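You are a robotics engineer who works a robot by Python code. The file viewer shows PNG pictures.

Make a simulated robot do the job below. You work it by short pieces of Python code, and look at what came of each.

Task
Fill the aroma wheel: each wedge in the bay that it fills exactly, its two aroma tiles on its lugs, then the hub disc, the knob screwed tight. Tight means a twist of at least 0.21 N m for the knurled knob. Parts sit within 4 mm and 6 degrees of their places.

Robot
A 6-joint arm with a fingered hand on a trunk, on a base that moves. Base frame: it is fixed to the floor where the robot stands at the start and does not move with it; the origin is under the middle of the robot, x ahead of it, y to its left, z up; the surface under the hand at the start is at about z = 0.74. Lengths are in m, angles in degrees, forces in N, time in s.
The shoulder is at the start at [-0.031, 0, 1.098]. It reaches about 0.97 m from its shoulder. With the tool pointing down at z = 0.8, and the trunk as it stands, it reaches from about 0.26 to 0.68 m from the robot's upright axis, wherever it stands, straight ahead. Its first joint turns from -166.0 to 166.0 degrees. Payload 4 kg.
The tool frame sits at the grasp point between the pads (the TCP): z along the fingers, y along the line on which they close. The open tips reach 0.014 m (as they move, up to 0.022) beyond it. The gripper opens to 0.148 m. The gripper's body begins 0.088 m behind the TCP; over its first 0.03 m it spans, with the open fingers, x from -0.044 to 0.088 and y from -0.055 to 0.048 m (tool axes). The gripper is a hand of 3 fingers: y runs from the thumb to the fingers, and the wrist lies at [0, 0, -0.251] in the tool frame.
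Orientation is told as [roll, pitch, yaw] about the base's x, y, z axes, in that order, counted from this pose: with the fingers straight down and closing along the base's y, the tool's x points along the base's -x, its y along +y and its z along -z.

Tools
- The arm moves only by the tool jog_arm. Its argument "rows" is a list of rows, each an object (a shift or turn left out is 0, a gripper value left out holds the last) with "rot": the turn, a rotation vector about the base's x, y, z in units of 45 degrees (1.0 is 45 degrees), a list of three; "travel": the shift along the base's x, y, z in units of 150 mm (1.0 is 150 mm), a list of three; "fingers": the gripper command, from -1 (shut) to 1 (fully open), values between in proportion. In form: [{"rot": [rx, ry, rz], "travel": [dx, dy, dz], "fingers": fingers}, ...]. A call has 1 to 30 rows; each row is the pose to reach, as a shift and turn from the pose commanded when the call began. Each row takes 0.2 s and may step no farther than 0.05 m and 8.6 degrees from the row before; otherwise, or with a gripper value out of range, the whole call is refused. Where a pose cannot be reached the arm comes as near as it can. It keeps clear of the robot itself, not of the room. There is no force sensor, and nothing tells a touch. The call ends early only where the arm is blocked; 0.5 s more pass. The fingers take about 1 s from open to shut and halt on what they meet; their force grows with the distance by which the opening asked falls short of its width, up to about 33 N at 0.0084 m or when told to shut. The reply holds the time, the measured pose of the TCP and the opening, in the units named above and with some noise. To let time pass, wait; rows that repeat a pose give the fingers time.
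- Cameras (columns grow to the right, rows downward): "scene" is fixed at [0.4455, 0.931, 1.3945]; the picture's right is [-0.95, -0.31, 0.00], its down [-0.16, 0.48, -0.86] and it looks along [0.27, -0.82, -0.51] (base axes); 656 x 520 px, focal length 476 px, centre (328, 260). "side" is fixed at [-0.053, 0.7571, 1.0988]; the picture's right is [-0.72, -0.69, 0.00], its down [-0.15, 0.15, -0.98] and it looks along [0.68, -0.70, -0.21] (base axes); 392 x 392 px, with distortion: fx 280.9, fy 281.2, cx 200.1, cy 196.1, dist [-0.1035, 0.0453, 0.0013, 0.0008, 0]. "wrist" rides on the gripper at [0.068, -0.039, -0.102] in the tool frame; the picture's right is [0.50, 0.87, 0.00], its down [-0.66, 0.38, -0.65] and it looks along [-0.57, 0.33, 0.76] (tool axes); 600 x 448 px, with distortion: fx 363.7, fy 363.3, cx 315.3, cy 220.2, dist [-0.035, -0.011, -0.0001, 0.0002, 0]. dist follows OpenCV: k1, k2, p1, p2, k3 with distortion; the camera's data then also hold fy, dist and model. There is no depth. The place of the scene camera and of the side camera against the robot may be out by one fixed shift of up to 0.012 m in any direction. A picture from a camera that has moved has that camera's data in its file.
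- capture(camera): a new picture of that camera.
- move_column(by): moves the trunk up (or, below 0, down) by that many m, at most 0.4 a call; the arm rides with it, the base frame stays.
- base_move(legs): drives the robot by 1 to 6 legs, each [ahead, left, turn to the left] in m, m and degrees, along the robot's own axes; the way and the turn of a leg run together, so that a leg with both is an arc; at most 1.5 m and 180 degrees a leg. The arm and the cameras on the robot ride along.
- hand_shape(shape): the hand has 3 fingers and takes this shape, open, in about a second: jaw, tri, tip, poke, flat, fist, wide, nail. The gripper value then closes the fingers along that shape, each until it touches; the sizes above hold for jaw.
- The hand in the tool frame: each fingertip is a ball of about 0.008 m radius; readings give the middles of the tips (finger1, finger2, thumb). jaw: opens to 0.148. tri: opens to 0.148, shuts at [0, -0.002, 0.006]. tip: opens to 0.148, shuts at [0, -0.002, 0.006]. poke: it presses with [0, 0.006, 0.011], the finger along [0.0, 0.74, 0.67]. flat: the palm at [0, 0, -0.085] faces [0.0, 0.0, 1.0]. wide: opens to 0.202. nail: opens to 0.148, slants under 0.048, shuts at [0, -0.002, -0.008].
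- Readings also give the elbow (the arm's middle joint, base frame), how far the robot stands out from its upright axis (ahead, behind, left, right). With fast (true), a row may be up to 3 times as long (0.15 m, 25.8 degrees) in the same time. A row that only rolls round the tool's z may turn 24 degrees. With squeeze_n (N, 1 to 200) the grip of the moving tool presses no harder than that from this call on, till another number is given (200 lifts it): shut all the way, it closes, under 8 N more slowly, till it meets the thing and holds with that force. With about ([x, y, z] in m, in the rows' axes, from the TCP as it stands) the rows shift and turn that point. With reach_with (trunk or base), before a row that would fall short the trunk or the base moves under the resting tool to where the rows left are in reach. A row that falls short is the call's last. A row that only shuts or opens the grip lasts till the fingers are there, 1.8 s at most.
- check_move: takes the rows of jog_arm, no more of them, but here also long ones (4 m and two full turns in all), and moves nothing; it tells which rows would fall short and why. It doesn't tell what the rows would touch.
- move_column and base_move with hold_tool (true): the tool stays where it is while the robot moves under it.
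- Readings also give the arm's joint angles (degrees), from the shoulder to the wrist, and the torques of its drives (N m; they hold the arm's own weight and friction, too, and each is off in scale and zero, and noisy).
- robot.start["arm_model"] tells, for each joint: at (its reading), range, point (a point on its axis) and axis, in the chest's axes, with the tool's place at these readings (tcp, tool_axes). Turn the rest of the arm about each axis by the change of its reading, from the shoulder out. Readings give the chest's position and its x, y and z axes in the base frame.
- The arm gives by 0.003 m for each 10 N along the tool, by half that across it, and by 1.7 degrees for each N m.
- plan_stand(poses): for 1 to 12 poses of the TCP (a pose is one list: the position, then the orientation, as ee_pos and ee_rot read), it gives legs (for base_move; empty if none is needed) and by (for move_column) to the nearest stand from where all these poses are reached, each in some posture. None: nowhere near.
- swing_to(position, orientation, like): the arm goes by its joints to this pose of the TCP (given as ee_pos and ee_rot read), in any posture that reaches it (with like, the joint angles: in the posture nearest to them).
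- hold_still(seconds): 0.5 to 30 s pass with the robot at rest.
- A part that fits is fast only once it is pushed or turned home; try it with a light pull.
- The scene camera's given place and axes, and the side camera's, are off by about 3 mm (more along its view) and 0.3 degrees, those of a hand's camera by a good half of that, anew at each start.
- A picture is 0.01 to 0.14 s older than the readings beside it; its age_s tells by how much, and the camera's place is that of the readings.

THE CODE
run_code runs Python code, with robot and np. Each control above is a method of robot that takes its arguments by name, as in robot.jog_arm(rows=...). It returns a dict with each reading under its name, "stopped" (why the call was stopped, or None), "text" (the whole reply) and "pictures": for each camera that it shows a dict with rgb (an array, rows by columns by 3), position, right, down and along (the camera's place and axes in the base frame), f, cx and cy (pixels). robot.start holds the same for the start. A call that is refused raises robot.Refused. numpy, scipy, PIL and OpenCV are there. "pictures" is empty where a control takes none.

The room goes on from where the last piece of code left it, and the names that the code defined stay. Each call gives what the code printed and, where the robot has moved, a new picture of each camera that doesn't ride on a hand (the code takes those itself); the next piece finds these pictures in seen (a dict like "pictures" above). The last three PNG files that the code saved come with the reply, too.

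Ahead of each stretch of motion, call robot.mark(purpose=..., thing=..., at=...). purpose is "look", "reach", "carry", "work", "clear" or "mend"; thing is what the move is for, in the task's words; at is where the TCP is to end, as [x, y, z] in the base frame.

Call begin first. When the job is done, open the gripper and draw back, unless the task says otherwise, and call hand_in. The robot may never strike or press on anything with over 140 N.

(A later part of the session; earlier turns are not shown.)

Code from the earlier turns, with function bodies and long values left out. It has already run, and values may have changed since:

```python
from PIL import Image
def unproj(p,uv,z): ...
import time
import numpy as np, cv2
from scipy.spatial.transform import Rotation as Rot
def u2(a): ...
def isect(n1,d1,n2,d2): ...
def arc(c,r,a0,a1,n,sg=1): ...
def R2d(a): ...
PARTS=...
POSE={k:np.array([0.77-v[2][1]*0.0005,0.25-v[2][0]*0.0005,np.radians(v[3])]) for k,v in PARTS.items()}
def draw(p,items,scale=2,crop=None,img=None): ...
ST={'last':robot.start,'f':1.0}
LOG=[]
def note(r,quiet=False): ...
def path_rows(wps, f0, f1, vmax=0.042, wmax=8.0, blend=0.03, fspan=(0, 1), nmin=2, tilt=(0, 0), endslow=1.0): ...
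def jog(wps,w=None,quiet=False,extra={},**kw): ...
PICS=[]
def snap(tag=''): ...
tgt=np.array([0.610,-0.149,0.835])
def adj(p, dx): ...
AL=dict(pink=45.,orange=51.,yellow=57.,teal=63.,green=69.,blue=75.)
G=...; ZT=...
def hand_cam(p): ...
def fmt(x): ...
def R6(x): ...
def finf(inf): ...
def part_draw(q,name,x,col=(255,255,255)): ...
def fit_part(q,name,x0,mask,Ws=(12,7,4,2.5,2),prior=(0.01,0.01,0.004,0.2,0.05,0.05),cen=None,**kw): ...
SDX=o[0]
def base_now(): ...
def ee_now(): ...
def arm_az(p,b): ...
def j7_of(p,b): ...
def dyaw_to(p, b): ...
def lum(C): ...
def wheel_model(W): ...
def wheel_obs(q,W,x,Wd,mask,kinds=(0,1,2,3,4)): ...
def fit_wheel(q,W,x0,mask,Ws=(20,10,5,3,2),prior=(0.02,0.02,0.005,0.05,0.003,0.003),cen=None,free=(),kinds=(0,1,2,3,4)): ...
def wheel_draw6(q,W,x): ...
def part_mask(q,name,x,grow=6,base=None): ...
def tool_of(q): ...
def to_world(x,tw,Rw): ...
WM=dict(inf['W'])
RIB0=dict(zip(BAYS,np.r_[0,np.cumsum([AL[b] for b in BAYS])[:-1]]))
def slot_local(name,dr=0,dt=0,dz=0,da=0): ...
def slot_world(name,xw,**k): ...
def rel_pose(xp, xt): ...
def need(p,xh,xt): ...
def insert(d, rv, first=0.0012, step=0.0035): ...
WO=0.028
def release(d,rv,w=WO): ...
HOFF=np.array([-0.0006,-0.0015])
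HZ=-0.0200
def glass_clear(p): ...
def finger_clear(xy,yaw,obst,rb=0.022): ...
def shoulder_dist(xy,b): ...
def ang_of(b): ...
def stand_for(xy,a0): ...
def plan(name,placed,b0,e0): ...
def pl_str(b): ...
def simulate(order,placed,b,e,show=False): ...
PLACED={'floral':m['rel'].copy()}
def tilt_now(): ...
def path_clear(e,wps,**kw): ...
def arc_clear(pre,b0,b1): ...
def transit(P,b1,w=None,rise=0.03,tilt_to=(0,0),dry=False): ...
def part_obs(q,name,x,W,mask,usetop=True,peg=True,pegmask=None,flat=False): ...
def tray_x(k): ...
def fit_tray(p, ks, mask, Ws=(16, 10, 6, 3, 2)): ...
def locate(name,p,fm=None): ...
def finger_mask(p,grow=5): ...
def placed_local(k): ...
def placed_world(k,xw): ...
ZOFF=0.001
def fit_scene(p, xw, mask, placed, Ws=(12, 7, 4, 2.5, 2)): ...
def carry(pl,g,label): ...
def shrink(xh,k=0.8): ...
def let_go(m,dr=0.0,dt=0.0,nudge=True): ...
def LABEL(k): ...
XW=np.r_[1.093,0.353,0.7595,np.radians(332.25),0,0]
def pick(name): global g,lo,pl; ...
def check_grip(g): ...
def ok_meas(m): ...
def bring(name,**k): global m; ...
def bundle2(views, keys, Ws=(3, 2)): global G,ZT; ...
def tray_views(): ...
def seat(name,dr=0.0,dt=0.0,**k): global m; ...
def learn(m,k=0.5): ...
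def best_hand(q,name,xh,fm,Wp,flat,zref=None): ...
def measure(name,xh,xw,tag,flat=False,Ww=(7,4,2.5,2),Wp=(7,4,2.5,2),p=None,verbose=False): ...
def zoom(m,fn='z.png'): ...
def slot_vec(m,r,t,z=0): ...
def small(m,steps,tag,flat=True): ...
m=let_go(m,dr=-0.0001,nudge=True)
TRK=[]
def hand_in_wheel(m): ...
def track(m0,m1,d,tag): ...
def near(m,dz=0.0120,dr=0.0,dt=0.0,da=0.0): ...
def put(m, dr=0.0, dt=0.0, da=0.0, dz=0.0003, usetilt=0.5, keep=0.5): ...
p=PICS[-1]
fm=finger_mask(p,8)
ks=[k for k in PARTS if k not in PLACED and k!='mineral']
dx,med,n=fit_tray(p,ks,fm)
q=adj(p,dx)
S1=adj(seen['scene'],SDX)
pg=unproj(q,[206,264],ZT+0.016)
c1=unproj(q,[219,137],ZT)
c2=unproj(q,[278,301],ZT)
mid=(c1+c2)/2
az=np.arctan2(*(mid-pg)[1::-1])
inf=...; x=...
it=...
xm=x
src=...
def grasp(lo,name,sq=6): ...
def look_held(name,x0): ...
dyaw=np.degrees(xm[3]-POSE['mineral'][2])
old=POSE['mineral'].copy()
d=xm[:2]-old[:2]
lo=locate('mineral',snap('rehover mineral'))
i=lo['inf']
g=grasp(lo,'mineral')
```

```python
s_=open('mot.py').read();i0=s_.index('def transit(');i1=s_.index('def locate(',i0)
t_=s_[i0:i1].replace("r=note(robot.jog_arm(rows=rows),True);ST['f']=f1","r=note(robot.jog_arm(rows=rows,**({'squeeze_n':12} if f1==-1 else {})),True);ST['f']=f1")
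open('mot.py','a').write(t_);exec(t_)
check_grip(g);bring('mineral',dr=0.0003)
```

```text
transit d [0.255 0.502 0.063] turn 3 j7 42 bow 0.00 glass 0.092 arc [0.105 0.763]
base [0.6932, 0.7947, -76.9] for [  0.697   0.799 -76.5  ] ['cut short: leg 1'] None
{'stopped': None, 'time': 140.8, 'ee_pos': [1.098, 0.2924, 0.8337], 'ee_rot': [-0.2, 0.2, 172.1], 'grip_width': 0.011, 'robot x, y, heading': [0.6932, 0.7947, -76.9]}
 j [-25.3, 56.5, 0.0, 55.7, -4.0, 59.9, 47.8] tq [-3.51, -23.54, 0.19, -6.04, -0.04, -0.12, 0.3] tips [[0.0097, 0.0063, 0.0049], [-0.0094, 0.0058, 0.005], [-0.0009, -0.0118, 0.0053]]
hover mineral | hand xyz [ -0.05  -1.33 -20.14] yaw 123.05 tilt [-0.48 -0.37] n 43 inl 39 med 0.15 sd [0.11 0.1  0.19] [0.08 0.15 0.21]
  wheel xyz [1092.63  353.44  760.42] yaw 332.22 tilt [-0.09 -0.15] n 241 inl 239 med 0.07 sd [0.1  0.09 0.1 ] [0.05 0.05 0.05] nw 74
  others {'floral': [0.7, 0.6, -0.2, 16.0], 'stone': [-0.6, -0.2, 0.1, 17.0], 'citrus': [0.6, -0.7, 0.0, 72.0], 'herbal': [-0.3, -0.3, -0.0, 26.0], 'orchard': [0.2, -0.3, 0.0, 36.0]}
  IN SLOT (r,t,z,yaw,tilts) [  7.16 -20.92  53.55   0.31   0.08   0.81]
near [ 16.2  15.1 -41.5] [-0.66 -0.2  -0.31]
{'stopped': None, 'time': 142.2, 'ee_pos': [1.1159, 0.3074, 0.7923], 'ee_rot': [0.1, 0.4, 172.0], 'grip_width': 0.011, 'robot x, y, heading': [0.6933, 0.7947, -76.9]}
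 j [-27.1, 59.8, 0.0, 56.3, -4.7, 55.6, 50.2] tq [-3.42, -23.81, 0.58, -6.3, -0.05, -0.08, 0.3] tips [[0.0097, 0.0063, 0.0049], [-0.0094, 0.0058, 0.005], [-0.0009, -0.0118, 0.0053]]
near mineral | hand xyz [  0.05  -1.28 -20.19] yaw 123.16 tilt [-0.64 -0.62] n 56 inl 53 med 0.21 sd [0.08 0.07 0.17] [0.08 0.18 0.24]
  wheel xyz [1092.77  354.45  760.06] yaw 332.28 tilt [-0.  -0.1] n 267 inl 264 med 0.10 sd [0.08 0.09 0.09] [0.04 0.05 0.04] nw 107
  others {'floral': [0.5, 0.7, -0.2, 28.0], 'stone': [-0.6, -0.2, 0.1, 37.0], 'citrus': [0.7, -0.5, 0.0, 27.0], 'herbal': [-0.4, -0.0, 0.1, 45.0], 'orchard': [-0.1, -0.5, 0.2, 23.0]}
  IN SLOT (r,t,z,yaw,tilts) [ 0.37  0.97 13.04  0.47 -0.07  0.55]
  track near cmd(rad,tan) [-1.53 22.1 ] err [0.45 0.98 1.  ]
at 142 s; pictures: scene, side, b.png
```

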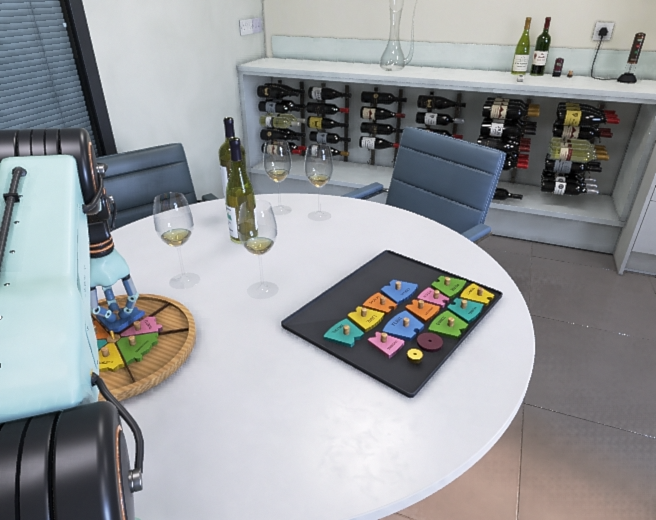

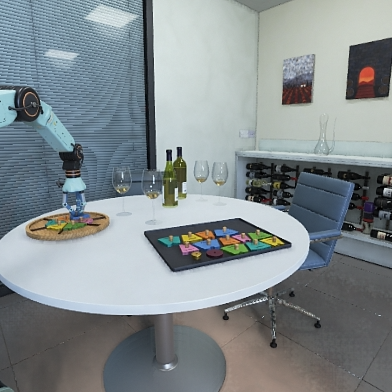

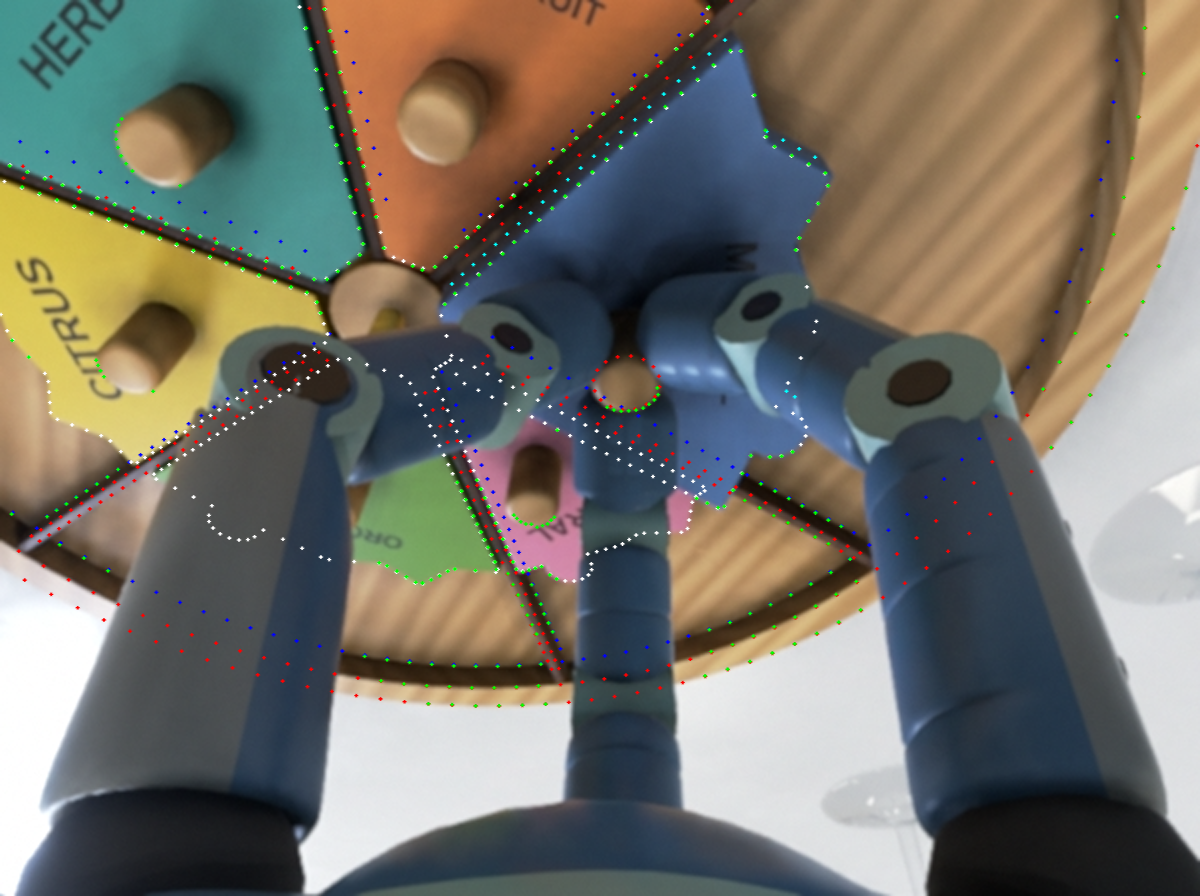

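```python
for L in LOG[-3:-1]: print(L['text'],'\n')
learn(m);seat('mineral',dr=0.0002);learn(m)
```

```text
time: 134.4
ee_pos: [0.8286, 0.3988, 0.8341]
ee_rot: [-0.3, 0.1, -134.7]
grip_width: 0.011
shape: jaw
fingertips: [[0.0097, 0.0063, 0.0049], [-0.0094, 0.0058, 0.005], [-0.0009, -0.0118, 0.0053]]
joint angles: [-25.3, 56.5, 0.0, 55.6, -4.1, 60.0, 47.8]
joint torques: [-3.45, -23.18, 0.45, -5.84, 0.02, -0.11, 0.26]
elbow: [0.5105, 0.3867, 1.2253]
joints allow a turn about the tool's z of: [120.0, -220.0]
trunk travel left (down, up): [-0.25, 0.067]
robot x, y, heading: [0.1843, 0.3707, -24.1]
stands out: [0.634, 0.293, 0.392, 0.26]
chest position: [0.1283, 0.3957, 1.1034]
chest axes: [[0.9034, -0.4002, -0.1541], [0.405, 0.9143, 0.0001], [0.1409, -0.0625, 0.9881]] 

time: 140.8
ee_pos: [1.098, 0.2924, 0.8337]
ee_rot: [-0.2, 0.2, 172.1]
grip_width: 0.011
shape: jaw
fingertips: [[0.0097, 0.0063, 0.0049], [-0.0094, 0.0058, 0.005], [-0.0009, -0.0118, 0.0053]]
joint angles: [-25.3, 56.5, 0.0, 55.7, -4.0, 59.9, 47.8]
joint torques: [-3.51, -23.54, 0.19, -6.04, -0.04, -0.12, 0.3]
elbow: [0.8951, 0.5365, 1.2252]
trunk travel left (down, up): [-0.25, 0.067]
robot x, y, heading: [0.6932, 0.7947, -76.9]
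stands out: [0.634, 0.293, 0.392, 0.26]
chest position: [0.6777, 0.851, 1.1017]
chest axes: [[0.2186, -0.9636, -0.1542], [0.9752, 0.2212, 0.0004], [0.0337, -0.1504, 0.988]]
cut short: leg 1 

put [ -0.43  -0.11 -12.75] [-0.   -0.   -0.38]
{'stopped': None, 'time': 143.7, 'ee_pos': [1.1155, 0.3056, 0.7786], 'ee_rot': [0.2, 0.4, 171.5], 'grip_width': 0.011, 'robot x, y, heading': [0.6933, 0.7947, -76.9]}
 j [-26.9, 61.1, 0.0, 55.9, -4.7, 54.7, 50.6] tq [-3.58, -23.65, 0.23, -5.77, -0.14, -0.05, 0.32] tips [[0.0097, 0.0063, 0.0049], [-0.0094, 0.0058, 0.005], [-0.0009, -0.0118, 0.0053]]
in mineral | hand xyz [  0.06  -1.25 -20.25] yaw 123.18 tilt [-0.66 -0.77] n 55 inl 53 med 0.14 sd [0.07 0.06 0.15] [0.07 0.17 0.2 ]
  wheel xyz [1094.45  352.82  757.94] yaw 332.25 tilt [-0.21 -0.24] n 256 inl 252 med 0.08 sd [0.08 0.09 0.09] [0.04 0.05 0.04] nw 99
  others {'floral': [0.6, 0.6, -0.1, 40.0], 'stone': [-0.7, -0.2, 0.0, 33.0], 'citrus': [0.7, -0.5, 0.1, 18.0], 'herbal': [-0.4, 0.1, 0.1, 42.0], 'orchard': [0.0, -0.5, 0.2, 24.0]}
  IN SLOT (r,t,z,yaw,tilts) [ 0.14  0.06  0.38 -0.02 -0.15  0.79]
  track put cmd(rad,tan) [-0.19 -0.41] err [-0.33 -0.4   0.35]
let go [-0.28  0.46 -0.19] [0. 0. 0.]
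{'stopped': None, 'time': 145.0, 'ee_pos': [1.1155, 0.3057, 0.7785], 'ee_rot': [0.2, 0.4, 171.5], 'grip_width': 0.0276, 'robot x, y, heading': [0.6933, 0.7947, -76.9]}
 j [-26.9, 61.1, 0.0, 56.0, -4.7, 54.6, 50.6] tq [-3.55, -23.19, 0.26, -5.9, -0.13, -0.06, 0.26] tips [[0.0186, 0.0111, 0.0064], [-0.0183, 0.0108, 0.0066], [-0.0005, -0.0226, 0.0063]]
released mineral | hand xyz [  0.03  -1.31 -20.09] yaw 123.04 tilt [-0.3  -0.43] n 56 inl 56 med 0.14 sd [0.08 0.06 0.14] [0.07 0.12 0.18]
  wheel xyz [1094.4   352.94  758.72] yaw 332.25 tilt [-0.19 -0.25] n 252 inl 250 med 0.08 sd [0.07 0.09 0.09] [0.04 0.05 0.04] nw 101
  others {'floral': [0.6, 0.6, -0.1, 48.0], 'stone': [-0.6, -0.2, 0.0, 21.0], 'citrus': [0.7, -0.5, 0.1, 15.0], 'herbal': [-0.3, 0.1, 0.0, 38.0], 'orchard': [0.1, -0.5, 0.3, 29.0]}
  IN SLOT (r,t,z,yaw,tilts) [ 0.2   0.09 -0.25 -0.16 -0.06  0.24]
at 145 s; pictures: scene, side, a.png
```

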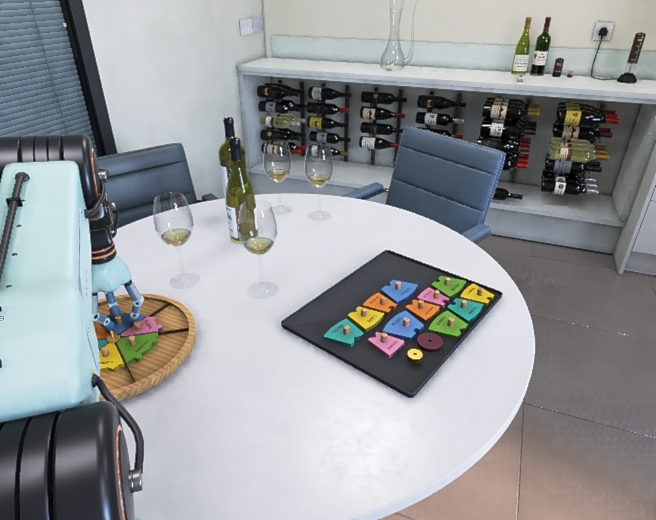

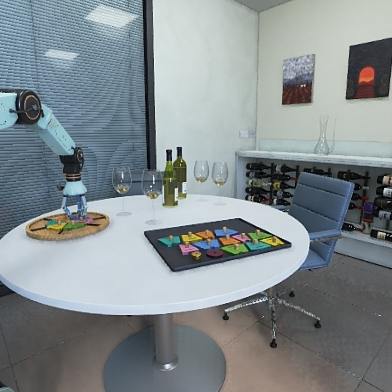

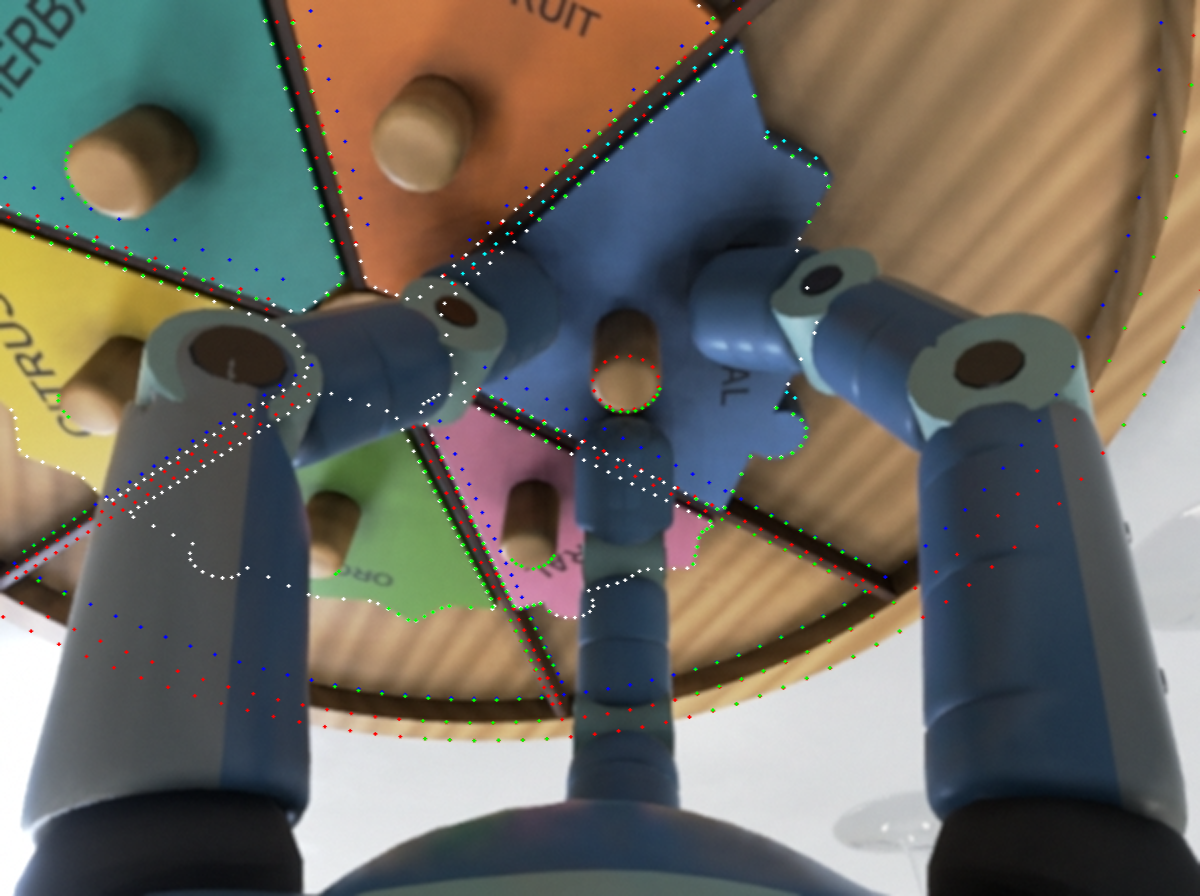

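```python
src=r'''
from scipy.optimize import minimize
def outline(name):
    col,kind=PARTS[name][:2];al=AL[col]
    if kind=='w':
        h=np.radians(al)/2;q=h/2;s=G['s'];d=G['R1']*np.cos(q)-G['c1'];nL=u2(h+np.pi/2);nR=u2(-h-np.pi/2);xi=G['R0']*np.cos(h)+G['c0']
        tL=u2(q+np.pi/2);cR=d*u2(-q);cL=d*u2(q);a=np.arccos(-G['el']/G['rl'])
        V=[isect(nR,-s,[1,0],xi),isect(nR,-s,u2(-q),d),*arc(cR+G['el']*u2(-q),G['rl'],-q-a,-q+a,24)[0],[d/np.cos(q),0],cL-G['wv']*tL,cL+G['hv']*u2(q),cL+G['wv']*tL,isect(nL,-s,u2(q),d),isect(nL,-s,[1,0],xi)]
        return np.array(V)-[G['pw'],0]
    q=np.radians(al)/4;d=G['R1']*np.cos(q)+G['c2'];sR,sL=(G['st'],G['sm']) if kind=='r' else (G['sm'],G['st']);nL=u2(q+np.pi/2);nR=u2(-q-np.pi/2);R2=G['R2']
    V=[isect(nR,-sR,[1,0],d),*arc([0,0],R2,-q+np.arcsin(sR/R2),q-np.arcsin(sL/R2),16)[0],isect(nL,-sL,[1,0],d)]
    if kind=='r': a=np.arccos(-G['en']/G['rn']);V+=list(arc([d+G['en'],0],G['rn'],a,-a,24)[0])
    else: V+=[[d,G['wn']],[d+G['hn'],0],[d,-G['wn']]]
    return np.array(V)-[G['pt'],0]
def poly_at(name,o):
    x=slot_local(name,dr=o[0]/1000,dt=o[1]/1000,da=o[2]);return (outline(name)@R2d(x[3]).T+x[:2])*1000
def sdist(P,V):
    A=V;B=np.roll(V,-1,0);AB=B-A;t=np.clip(((P[:,None]-A)*AB).sum(-1)/(AB*AB).sum(-1),0,1);D=np.linalg.norm(P[:,None]-A-t[...,None]*AB,axis=-1).min(1)
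    c=((A[:,1]>P[:,None,1])!=(B[:,1]>P[:,None,1]))&(P[:,None,0]<AB[:,0]*(P[:,None,1]-A[:,1])/(AB[:,1]+1e-12)+A[:,0])
    return np.where(c.sum(1)%2==1,-D,D)
def family(name):
    col=PARTS[name][0];w=[k for k in PARTS if PARTS[k][0]==col and PARTS[k][1]=='w'][0];t=[k for k in PARTS if PARTS[k][0]==col and k not in(w,name)][0];return w,t
def gaps(name,o,twin=None):
    w,t=family(name);V=poly_at(name,o);Wp=poly_at(w,PLACED[w][[0,1,3]]);col,kind=PARTS[name][:2]
    a=np.radians(RIB0[col]+(0 if kind=='r' else AL[col]));sg=1 if kind=='r' else -1
    g={'wedge':np.r_[sdist(V,Wp),sdist(Wp,V)],'rib':sg*(V@u2(a+np.pi/2))-WM['t']*1000,'rim':WM['Ri']*1000-np.linalg.norm(V,axis=1)}
    if twin is None and t in PLACED: twin=PLACED[t][[0,1,3]]
    if twin is not None: T=poly_at(t,twin);g['twin']=np.r_[sdist(V,T),sdist(T,V)]
    return g
def gap_str(name,o): return {k:round(float(v.min()),2) for k,v in gaps(name,o).items()}
def best_target(name):
    w,t=family(name);soft=lambda g:np.log(sum(np.exp(-np.sort(v)[:3]/0.12).sum() for v in g.values()))*0.12
    if t in PLACED: s=minimize(lambda o:soft(gaps(name,o))+0.02*o[2]**2,np.zeros(3),method='Nelder-Mead',options=dict(initial_simplex=np.vstack([np.zeros(3),0.3*np.eye(3)]),xatol=0.02,fatol=0.002));return s.x
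    s=minimize(lambda o:np.logaddexp(soft(gaps(name,o[:3]))/0.12,soft(gaps(t,o[3:],o[:3]))/0.12)*0.12+0.02*(o[2]**2+o[5]**2),np.zeros(6),method='Nelder-Mead',options=dict(initial_simplex=np.vstack([np.zeros(6),0.3*np.eye(6)]),xatol=0.02,fatol=0.002));return s.x[:3]
'''
open('mot.py','a').write(src); exec(src)
for k,v in PLACED.items(): print(k,np.round(v[[0,1,3]],2))
TILES=[k for k in PARTS if k not in PLACED]
for k in TILES:
    o=best_target(k);print(k,'nominal',gap_str(k,[0,0,0]),'best',np.round(o,2),gap_str(k,o))
# order of trips: greedy with random restarts
rng=np.random.default_rng(0);t0=time.time();best=None
while time.time()-t0<70:
    placed=list(PLACED);b=base_now();e=ee_now();tot=0;order=[]
    while len(order)<12:
        C=[]
        rest=[k for k in TILES if k not in order]
        for k in rng.permutation(rest)[:3]:
            q_=plan(k,placed,b,e);c=q_['cost']+3*(abs(q_['aT']-ang_of(b))+abs(q_['aW']-q_['aT']))+25*((abs(q_['aT']-ang_of(b))>0.3)+0+(abs(q_['aW']-q_['aT'])>0.3))
            base_c=max(q_['t2'],50)+6*abs(stand_for(POSE[k][:2],105)-105)
            C.append((c-base_c,c,str(k),q_))
        _,c,k,q_=min(C,key=lambda a:a[0]);tot+=c;order.append(k);placed.append(k);b=q_['bW'];e=q_['P2']
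    if best is None or tot<best[0]: best=(tot,order)
print(best);ORDER=best[1];simulate(ORDER,PLACED,base_now(),ee_now(),True)
```

```text
floral [ 0.57  0.55 -0.16]
stone [-0.73 -0.16  0.05]
citrus [ 0.64 -0.84  0.  ]
herbal [-0.36 -0.05  0.04]
orchard [ 0.21 -0.2  -0.29]
mineral [ 0.2   0.09 -0.16]
thyme nominal {'wedge': 1.19, 'rib': 0.99, 'rim': 0.8} best [-0.18  0.02  0.02] {'wedge': 1.07, 'rib': 0.92, 'rim': 0.98}
lime nominal {'wedge': 0.02, 'rib': 0.98, 'rim': 0.8} best [ 0.12 -0.76 -0.17] {'wedge': 0.58, 'rib': 1.68, 'rim': 0.59}
peach nominal {'wedge': 0.54, 'rib': 0.96, 'rim': 0.8} best [-0.27 -0.16  0.13] {'wedge': 0.81, 'rib': 0.69, 'rim': 0.99}
chalk nominal {'wedge': 0.6, 'rib': 1.02, 'rim': 0.8} best [ 0.07 -0.02 -0.05] {'wedge': 0.69, 'rib': 1.05, 'rim': 0.73}
jasmine nominal {'wedge': 0.19, 'rib': 0.94, 'rim': 0.8} best [0.31 0.2  0.05] {'wedge': 0.48, 'rib': 0.77, 'rim': 0.48}
flint nominal {'wedge': 0.73, 'rib': 1.02, 'rim': 0.8} best [ 0.04  0.02 -0.  ] {'wedge': 0.78, 'rib': 1.06, 'rim': 0.76}
apricot nominal {'wedge': 1.51, 'rib': 0.96, 'rim': 0.8} best [-0.22  0.03  0.03] {'wedge': 1.35, 'rib': 0.86, 'rim': 1.02}
acacia nominal {'wedge': 0.18, 'rib': 0.94, 'rim': 0.8} best [0.17 0.45 0.07] {'wedge': 0.57, 'rib': 1.39, 'rim': 0.58}
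pear nominal {'wedge': 0.49, 'rib': 1.01, 'rim': 0.8} best [ 0.09 -0.27 -0.08] {'wedge': 0.71, 'rib': 0.72, 'rim': 0.71}
quince nominal {'wedge': 0.48, 'rib': 1.01, 'rim': 0.8} best [ 0.06 -0.37 -0.17] {'wedge': 0.72, 'rib': 1.31, 'rim': 0.74}
fennel nominal {'wedge': 0.77, 'rib': 0.99, 'rim': 0.8} best [-0.2  -0.09  0.02] {'wedge': 0.92, 'rib': 0.84, 'rim': 0.98}
lemon nominal {'wedge': -0.2, 'rib': 0.98, 'rim': 0.8} best [ 0.39 -0.55 -0.17] {'wedge': 0.38, 'rib': 0.42, 'rim': 0.39}
(np.float64(3463.6992818399967), ['pear', 'fennel', 'peach', 'jasmine', 'thyme', 'quince', 'lemon', 'lime', 'acacia', 'apricot', 'chalk', 'flint'])
pear     T 140 W 128 yaw -153->-151 j7 -6->38 turns 1 14 fingers 30.6 glass 209
fennel   T 128 W 108 yaw -150->91 j7 -23->146 turns 1 98 fingers 26.3 glass 223
peach    T 127 W 97 yaw 111->118 j7 89->104 turns 1 37 fingers 23.5 glass 146
jasmine  T 102 W 102 yaw 123->-149 j7 48->2 turns 0 88 fingers 34.1 glass 55
thyme    T 102 W 102 yaw -150->-58 j7 -33->-72 turns 1 92 fingers 19.2 glass 155
quince   T 119 W 119 yaw -42->175 j7 -139->57 turns 1 143 fingers 24.6 glass 148
lemon    T 136 W 122 yaw -168->-46 j7 -1->-66 turns 0 137 fingers 16.8 glass 265
lime     T 122 W 122 yaw -45->-74 j7 -117->-41 turns 1 29 fingers 23.8 glass 154
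acacia   T 132 W 111 yaw -24->-139 j7 -140->0 turns 39 93 fingers 14.1 glass 92
apricot  T 126 W 102 yaw -138->74 j7 -30->155 turns 14 124 fingers 13.9 glass 170
chalk    T 138 W 93 yaw 111->-94 j7 98->-54 turns 0 201 fingers 18.9 glass 85
flint    T 114 W 94 yaw -72->-134 j7 -107->-19 turns 1 42 fingers 23.6 glass 39
at 145 s; pictures: none, as the robot has not moved
```

```python
src=r'''
def fetch_tile(name):
    global tgt
    pick(name);tgt=best_target(name);print('target',np.round(tgt,2),gap_str(name,tgt))
    bring(name,dr=tgt[0]/1000,dt=tgt[1]/1000,da=tgt[2]);learn(m);tgt=best_target(name);print('target',np.round(tgt,2),gap_str(name,tgt),'now',gap_str(name,m['rel'][[0,1,3]]));zoom(m,'c.png')
def put_tile(name,**k):
    global m
    assert m['name']==name and ok_meas(m)
    m=put(m,dr=tgt[0]/1000,dt=tgt[1]/1000,da=tgt[2],**k);m['im'].save('a.png');rel=m['rel'];print('gaps',gap_str(name,rel[[0,1,3]]))
    assert ok_meas(m) and rel[2]<1.5 and np.linalg.norm(rel[4:])<1.8 and np.linalg.norm(rel[:2])<2.2,'not seated'
    finish_tile(name)
def finish_tile(name):
    global m
    w,t=family(name);rel=m['rel'];nudge=rel[2]>1.0
    if t not in PLACED:
        ot=best_target(t);c=gaps(t,ot,rel[[0,1,3]])['twin'].min();print('room for twin %.2f'%c);nudge=nudge or c<0.5
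    m=let_go(m,dr=tgt[0]/1000,dt=tgt[1]/1000,nudge=bool(nudge));m['im'].save('a.png');rel=m['rel'];learn(m)
    assert abs(rel[2])<1.0 and np.linalg.norm(rel[4:])<1.3,'check seat'
    # the seat, with the tile taken to lie flat on the floor
    p=m['p'];x0=slot_world(name,m['xw'],dr=rel[0]/1000,dt=rel[1]/1000,da=rel[3],dz=ZOFF-0.0002);fm=finger_mask(p)
    x,i=fit_part(p,name,x0,fm,Ws=(3,2),prior=(0.003,0.003,0.00005,0.05,0.0005,0.0005),flat=True)
    PLACED[name]=rel_pose(x,slot_world(name,m['xw'],dz=ZOFF));print('SEATED',name,np.round(PLACED[name],2),finf(i),gap_str(name,PLACED[name][[0,1,3]]))
'''
open('mot.py','a').write(src); exec(src)
fetch_tile('pear')
```

```text
pear     T 140 W 128 yaw -153->-151 j7 -6->38 turns 1 14 fingers 30.6 glass 209
transit d [-0.656 -0.113  0.051] turn -1 j7 -6 bow 0.00 glass 0.085 arc [0.312 0.767]
base [0.282, 0.5435, -39.8] for [  0.287   0.545 -40.   ] [] None
{'stopped': None, 'time': 153.9, 'ee_pos': [0.4574, -0.0766, 0.8322], 'ee_rot': [0.2, 0.0, -152.6], 'grip_width': 0.0274, 'robot x, y, heading': [0.282, 0.5435, -39.8]}
 j [33.0, 55.8, 0.0, 58.7, 5.8, 57.8, -13.1] tq [0.37, -22.97, 0.38, -5.59, -0.11, -0.11, 0.3] tips [[0.0186, 0.0111, 0.0064], [-0.0183, 0.0108, 0.0066], [-0.0005, -0.0226, 0.0063]]
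camera off [ 0.1 -1.7  1.   0.7  1.8  1.5] med 0.13 n 134
found pear xyz [462.22 -76.97 751.31] yaw 158.46 tilt [0.01 0.  ] n 73 inl 73 med 0.09 sd [0.04 0.05 0.13] [0.07 0.06 0.06] | off [ 0.   0.  -0.1] | move [  6.4  -1.2 -60.5]
{'stopped': None, 'time': 156.6, 'ee_pos': [0.4632, -0.0767, 0.7708], 'ee_rot': [0.1, 0.0, -152.6], 'grip_width': 0.0073, 'robot x, y, heading': [0.2819, 0.5434, -39.8]}
 j [32.0, 62.6, 0.0, 55.3, 5.8, 54.6, -12.4] tq [0.32, -23.4, 0.15, -6.16, -0.08, 0.0, 0.3] tips [[0.0116, 0.0055, 0.0059], [-0.0106, 0.0052, 0.0063], [-0.0001, -0.0113, 0.0058]]
held xyz [ -0.19  -0.26 -19.09] yaw -48.20 tilt [-0.48 -0.83] n 55 inl 55 med 0.09 sd [0.07 0.04 0.11] [0.09 0.14 0.14]
target [ 0.09 -0.27 -0.08] {'wedge': 0.71, 'rib': 0.72, 'rim': 0.71}
transit d [0.448 0.483 0.064] turn 13 j7 32 bow 0.00 glass 0.103 arc [0.209 0.77 ]
base [0.4012, 0.6517, -51.3] for [  0.398   0.653 -51.5  ] [] None
{'stopped': None, 'time': 162.5, 'ee_pos': [0.9902, 0.3982, 0.8344], 'ee_rot': [0.2, 0.1, -150.8], 'grip_width': 0.0073, 'robot x, y, heading': [0.4012, 0.6517, -51.3]}
 j [-26.9, 55.9, 0.0, 57.1, -4.7, 59.0, 38.8] tq [-3.23, -23.51, 0.29, -5.7, -0.15, -0.05, 0.32] tips [[0.0116, 0.0055, 0.0059], [-0.0106, 0.0052, 0.0063], [-0.0001, -0.009, 0.0048]]
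hover pear | hand xyz [  0.04   0.59 -18.98] yaw -47.49 tilt [-0.94 -0.87] n 44 inl 44 med 0.07 sd [0.12 0.06 0.16] [0.13 0.15 0.2 ]
  wheel xyz [1093.74  354.09  760.14] yaw 332.20 tilt [ 0.17 -0.05] n 293 inl 293 med 0.09 sd [0.06 0.08 0.12] [0.04 0.05 0.06] nw 80
  others {'floral': [0.7, 0.5, -0.2, 50.0], 'stone': [-0.8, -0.2, 0.1, 11.0], 'citrus': [0.6, -0.7, -0.1, 44.0], 'herbal': [-0.4, -0.2, 0.1, 15.0], 'orchard': [0.2, -0.4, -0.0, 53.0], 'mineral': [0.3, 0.2, -0.2, 40.0]}
  IN SLOT (r,t,z,yaw,tilts) [-1.26 -6.4  54.4   1.09  0.35 -1.1 ]
near [ -3.6  -5.2 -42.4] [ 0.03 -0.91 -1.18]
{'stopped': None, 'time': 164.0, 'ee_pos': [0.9842, 0.3916, 0.7917], 'ee_rot': [0.5, 0.9, -152.1], 'grip_width': 0.0071, 'robot x, y, heading': [0.3986, 0.6519, -51.2]}
 j [-26.0, 59.0, 0.0, 58.1, -4.4, 54.1, 39.1] tq [-3.84, -23.37, 0.03, -5.91, -0.15, -0.1, 0.36] tips [[0.0116, 0.0055, 0.0059], [-0.0103, 0.0062, 0.0054], [-0.0001, -0.009, 0.0048]]
near pear | hand xyz [  0.06   0.75 -19.12] yaw -47.39 tilt [-0.86 -0.74] n 48 inl 48 med 0.10 sd [0.12 0.06 0.16] [0.14 0.16 0.2 ]
  wheel xyz [1092.35  353.74  758.76] yaw 332.26 tilt [ 0.18 -0.09] n 234 inl 231 med 0.06 sd [0.05 0.06 0.08] [0.03 0.04 0.05] nw 83
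  others {'floral': [0.8, 0.5, -0.2, 53.0], 'citrus': [0.6, -0.7, -0.1, 40.0], 'orchard': [0.1, -0.2, -0.0, 40.0], 'mineral': [0.3, 0.2, -0.2, 18.0]}
  IN SLOT (r,t,z,yaw,tilts) [ 0.66  0.65 12.96  0.02 -0.11 -0.13]
  track near cmd(rad,tan) [-0.96 -6.23] err [-0.59 -0.91  1.03]
target [ 0.06 -0.24 -0.07] {'wedge': 0.73, 'rib': 0.75, 'rim': 0.73} now {'wedge': -0.03, 'rib': 1.82, 'rim': 0.02}
at 164 s; pictures: scene, side, a.png, b.png, c.png
```

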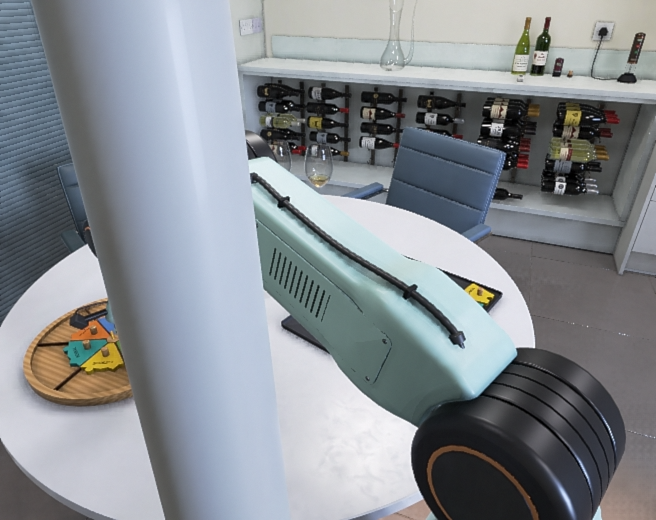

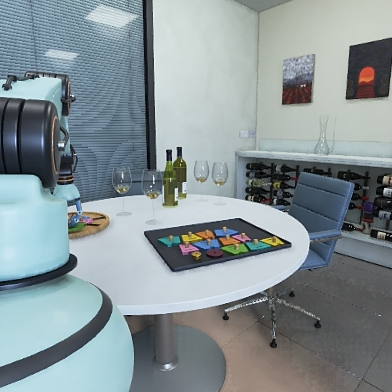

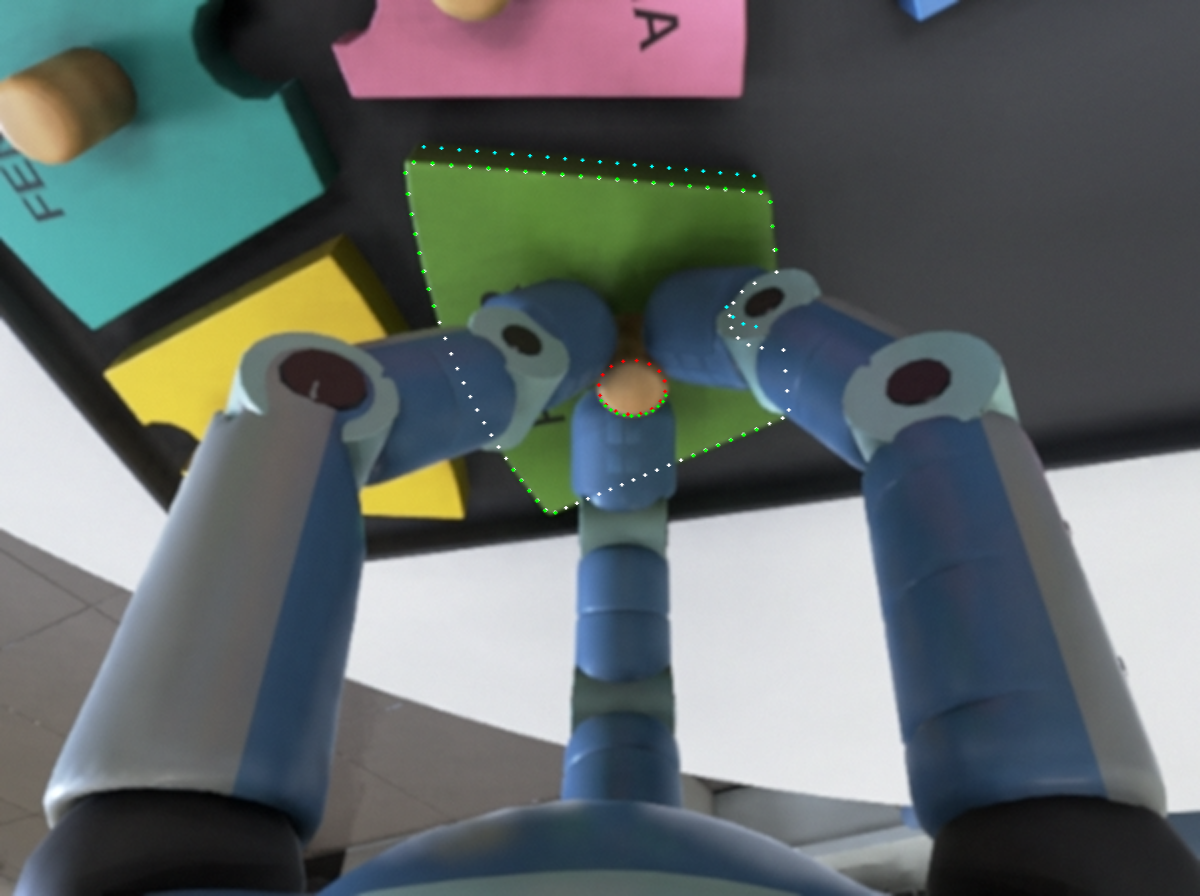

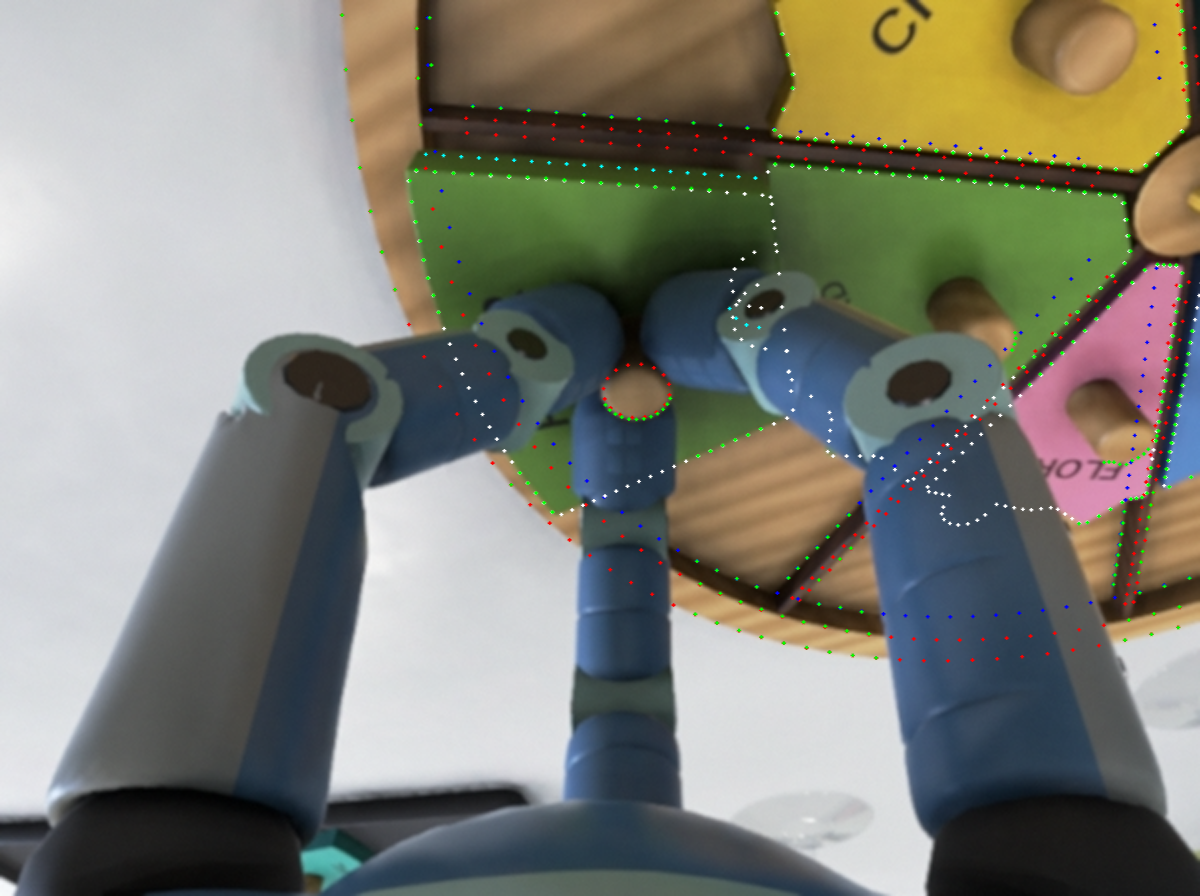

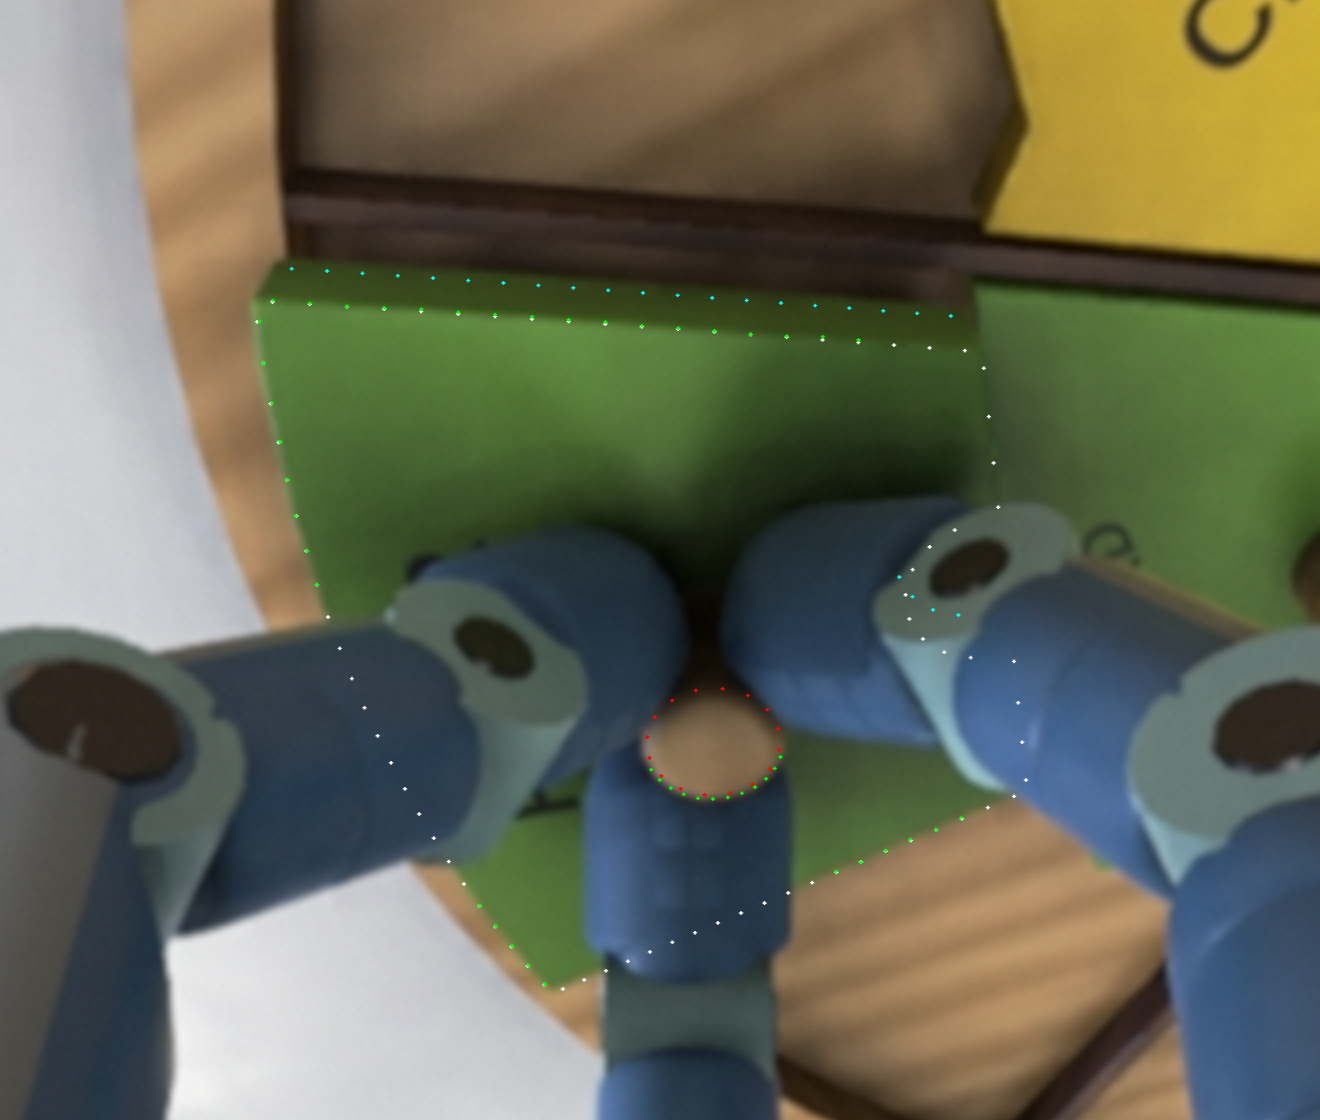

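```python
put_tile('pear',keep=0.6)
```

```text
put [  0.51   0.46 -12.65] [-0. -0. -0.]
{'stopped': None, 'time': 165.4, 'ee_pos': [0.9843, 0.3915, 0.7821], 'ee_rot': [0.7, 1.0, -152.0], 'grip_width': 0.0073, 'robot x, y, heading': [0.3986, 0.6519, -51.2]}
 j [-25.9, 60.0, 0.0, 57.7, -4.3, 53.3, 39.1] tq [-5.16, -18.77, 0.44, -4.12, 0.41, -0.16, 0.23] tips [[0.0091, 0.0064, 0.0054], [-0.0103, 0.0056, 0.0052], [-0.0001, -0.009, 0.0048]]
in pear | hand xyz [  0.24   0.69 -19.3 ] yaw -47.95 tilt [-3.09  2.88] n 50 inl 48 med 0.15 sd [0.13 0.07 0.18] [0.16 0.2  0.23]
  wheel xyz [1092.29  353.45  760.59] yaw 332.26 tilt [ 0.21 -0.11] n 210 inl 210 med 0.06 sd [0.05 0.06 0.1 ] [0.03 0.04 0.05] nw 80
  others {'floral': [0.7, 0.5, -0.2, 48.0], 'citrus': [0.6, -0.7, -0.1, 32.0], 'orchard': [0.1, -0.3, -0.1, 43.0], 'mineral': [0.2, 0.1, -0.2, 7.0]}
  IN SLOT (r,t,z,yaw,tilts) [ 0.05  0.54  3.44 -0.52 -4.24  0.76]
  track put cmd(rad,tan) [0.26 0.64] err [ 0.45 -0.33  3.29]
gaps {'wedge': -0.13, 'rib': 1.17, 'rim': 0.32}
Traceback (most recent call last):
  File "code52", line 2, in <module>
    put_tile('pear',keep=0.6)
    ~~~~~~~~^^^^^^^^^^^^^^^^^
AssertionError: not seated
at 165 s; pictures: scene, side, a.png
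```

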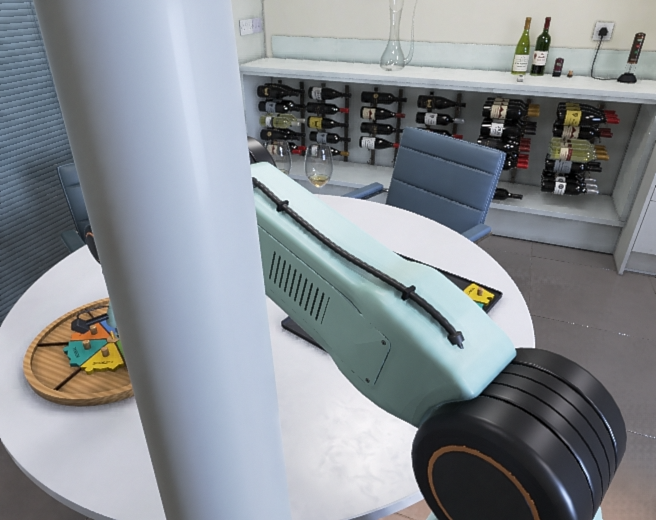

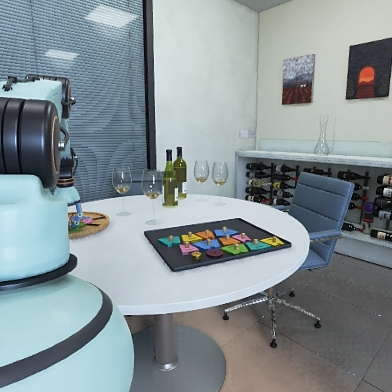

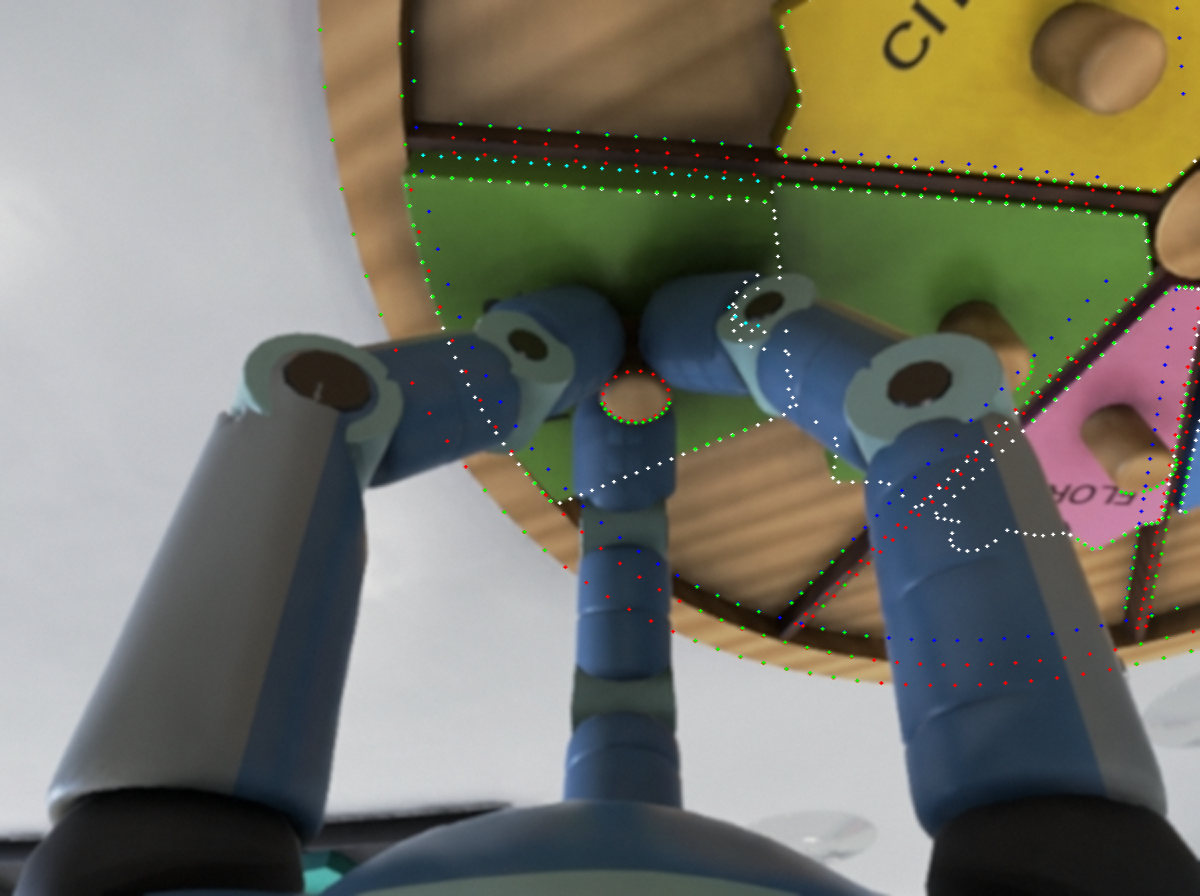

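```python
def gam(p,box,f=7,g=0.6):
    a=p['rgb'][box[1]:box[3],box[0]:box[2]].astype(float)/255;return cv2.resize((a**g*255).astype(np.uint8),None,fx=f,fy=f,interpolation=cv2.INTER_CUBIC)
Image.fromarray(np.vstack([gam(PICS[i],(185,50,415,125)) for i in (-4,-2,-1)])).save('a.png')
Image.fromarray(gam(PICS[-3],(185,50,415,125))).save('b.png')
print([p['tag'] for p in PICS[-4:]])
```

```text
['grasp pear', 'hover pear', 'near pear', 'in pear']
at 165 s; pictures: a.png, b.png
```

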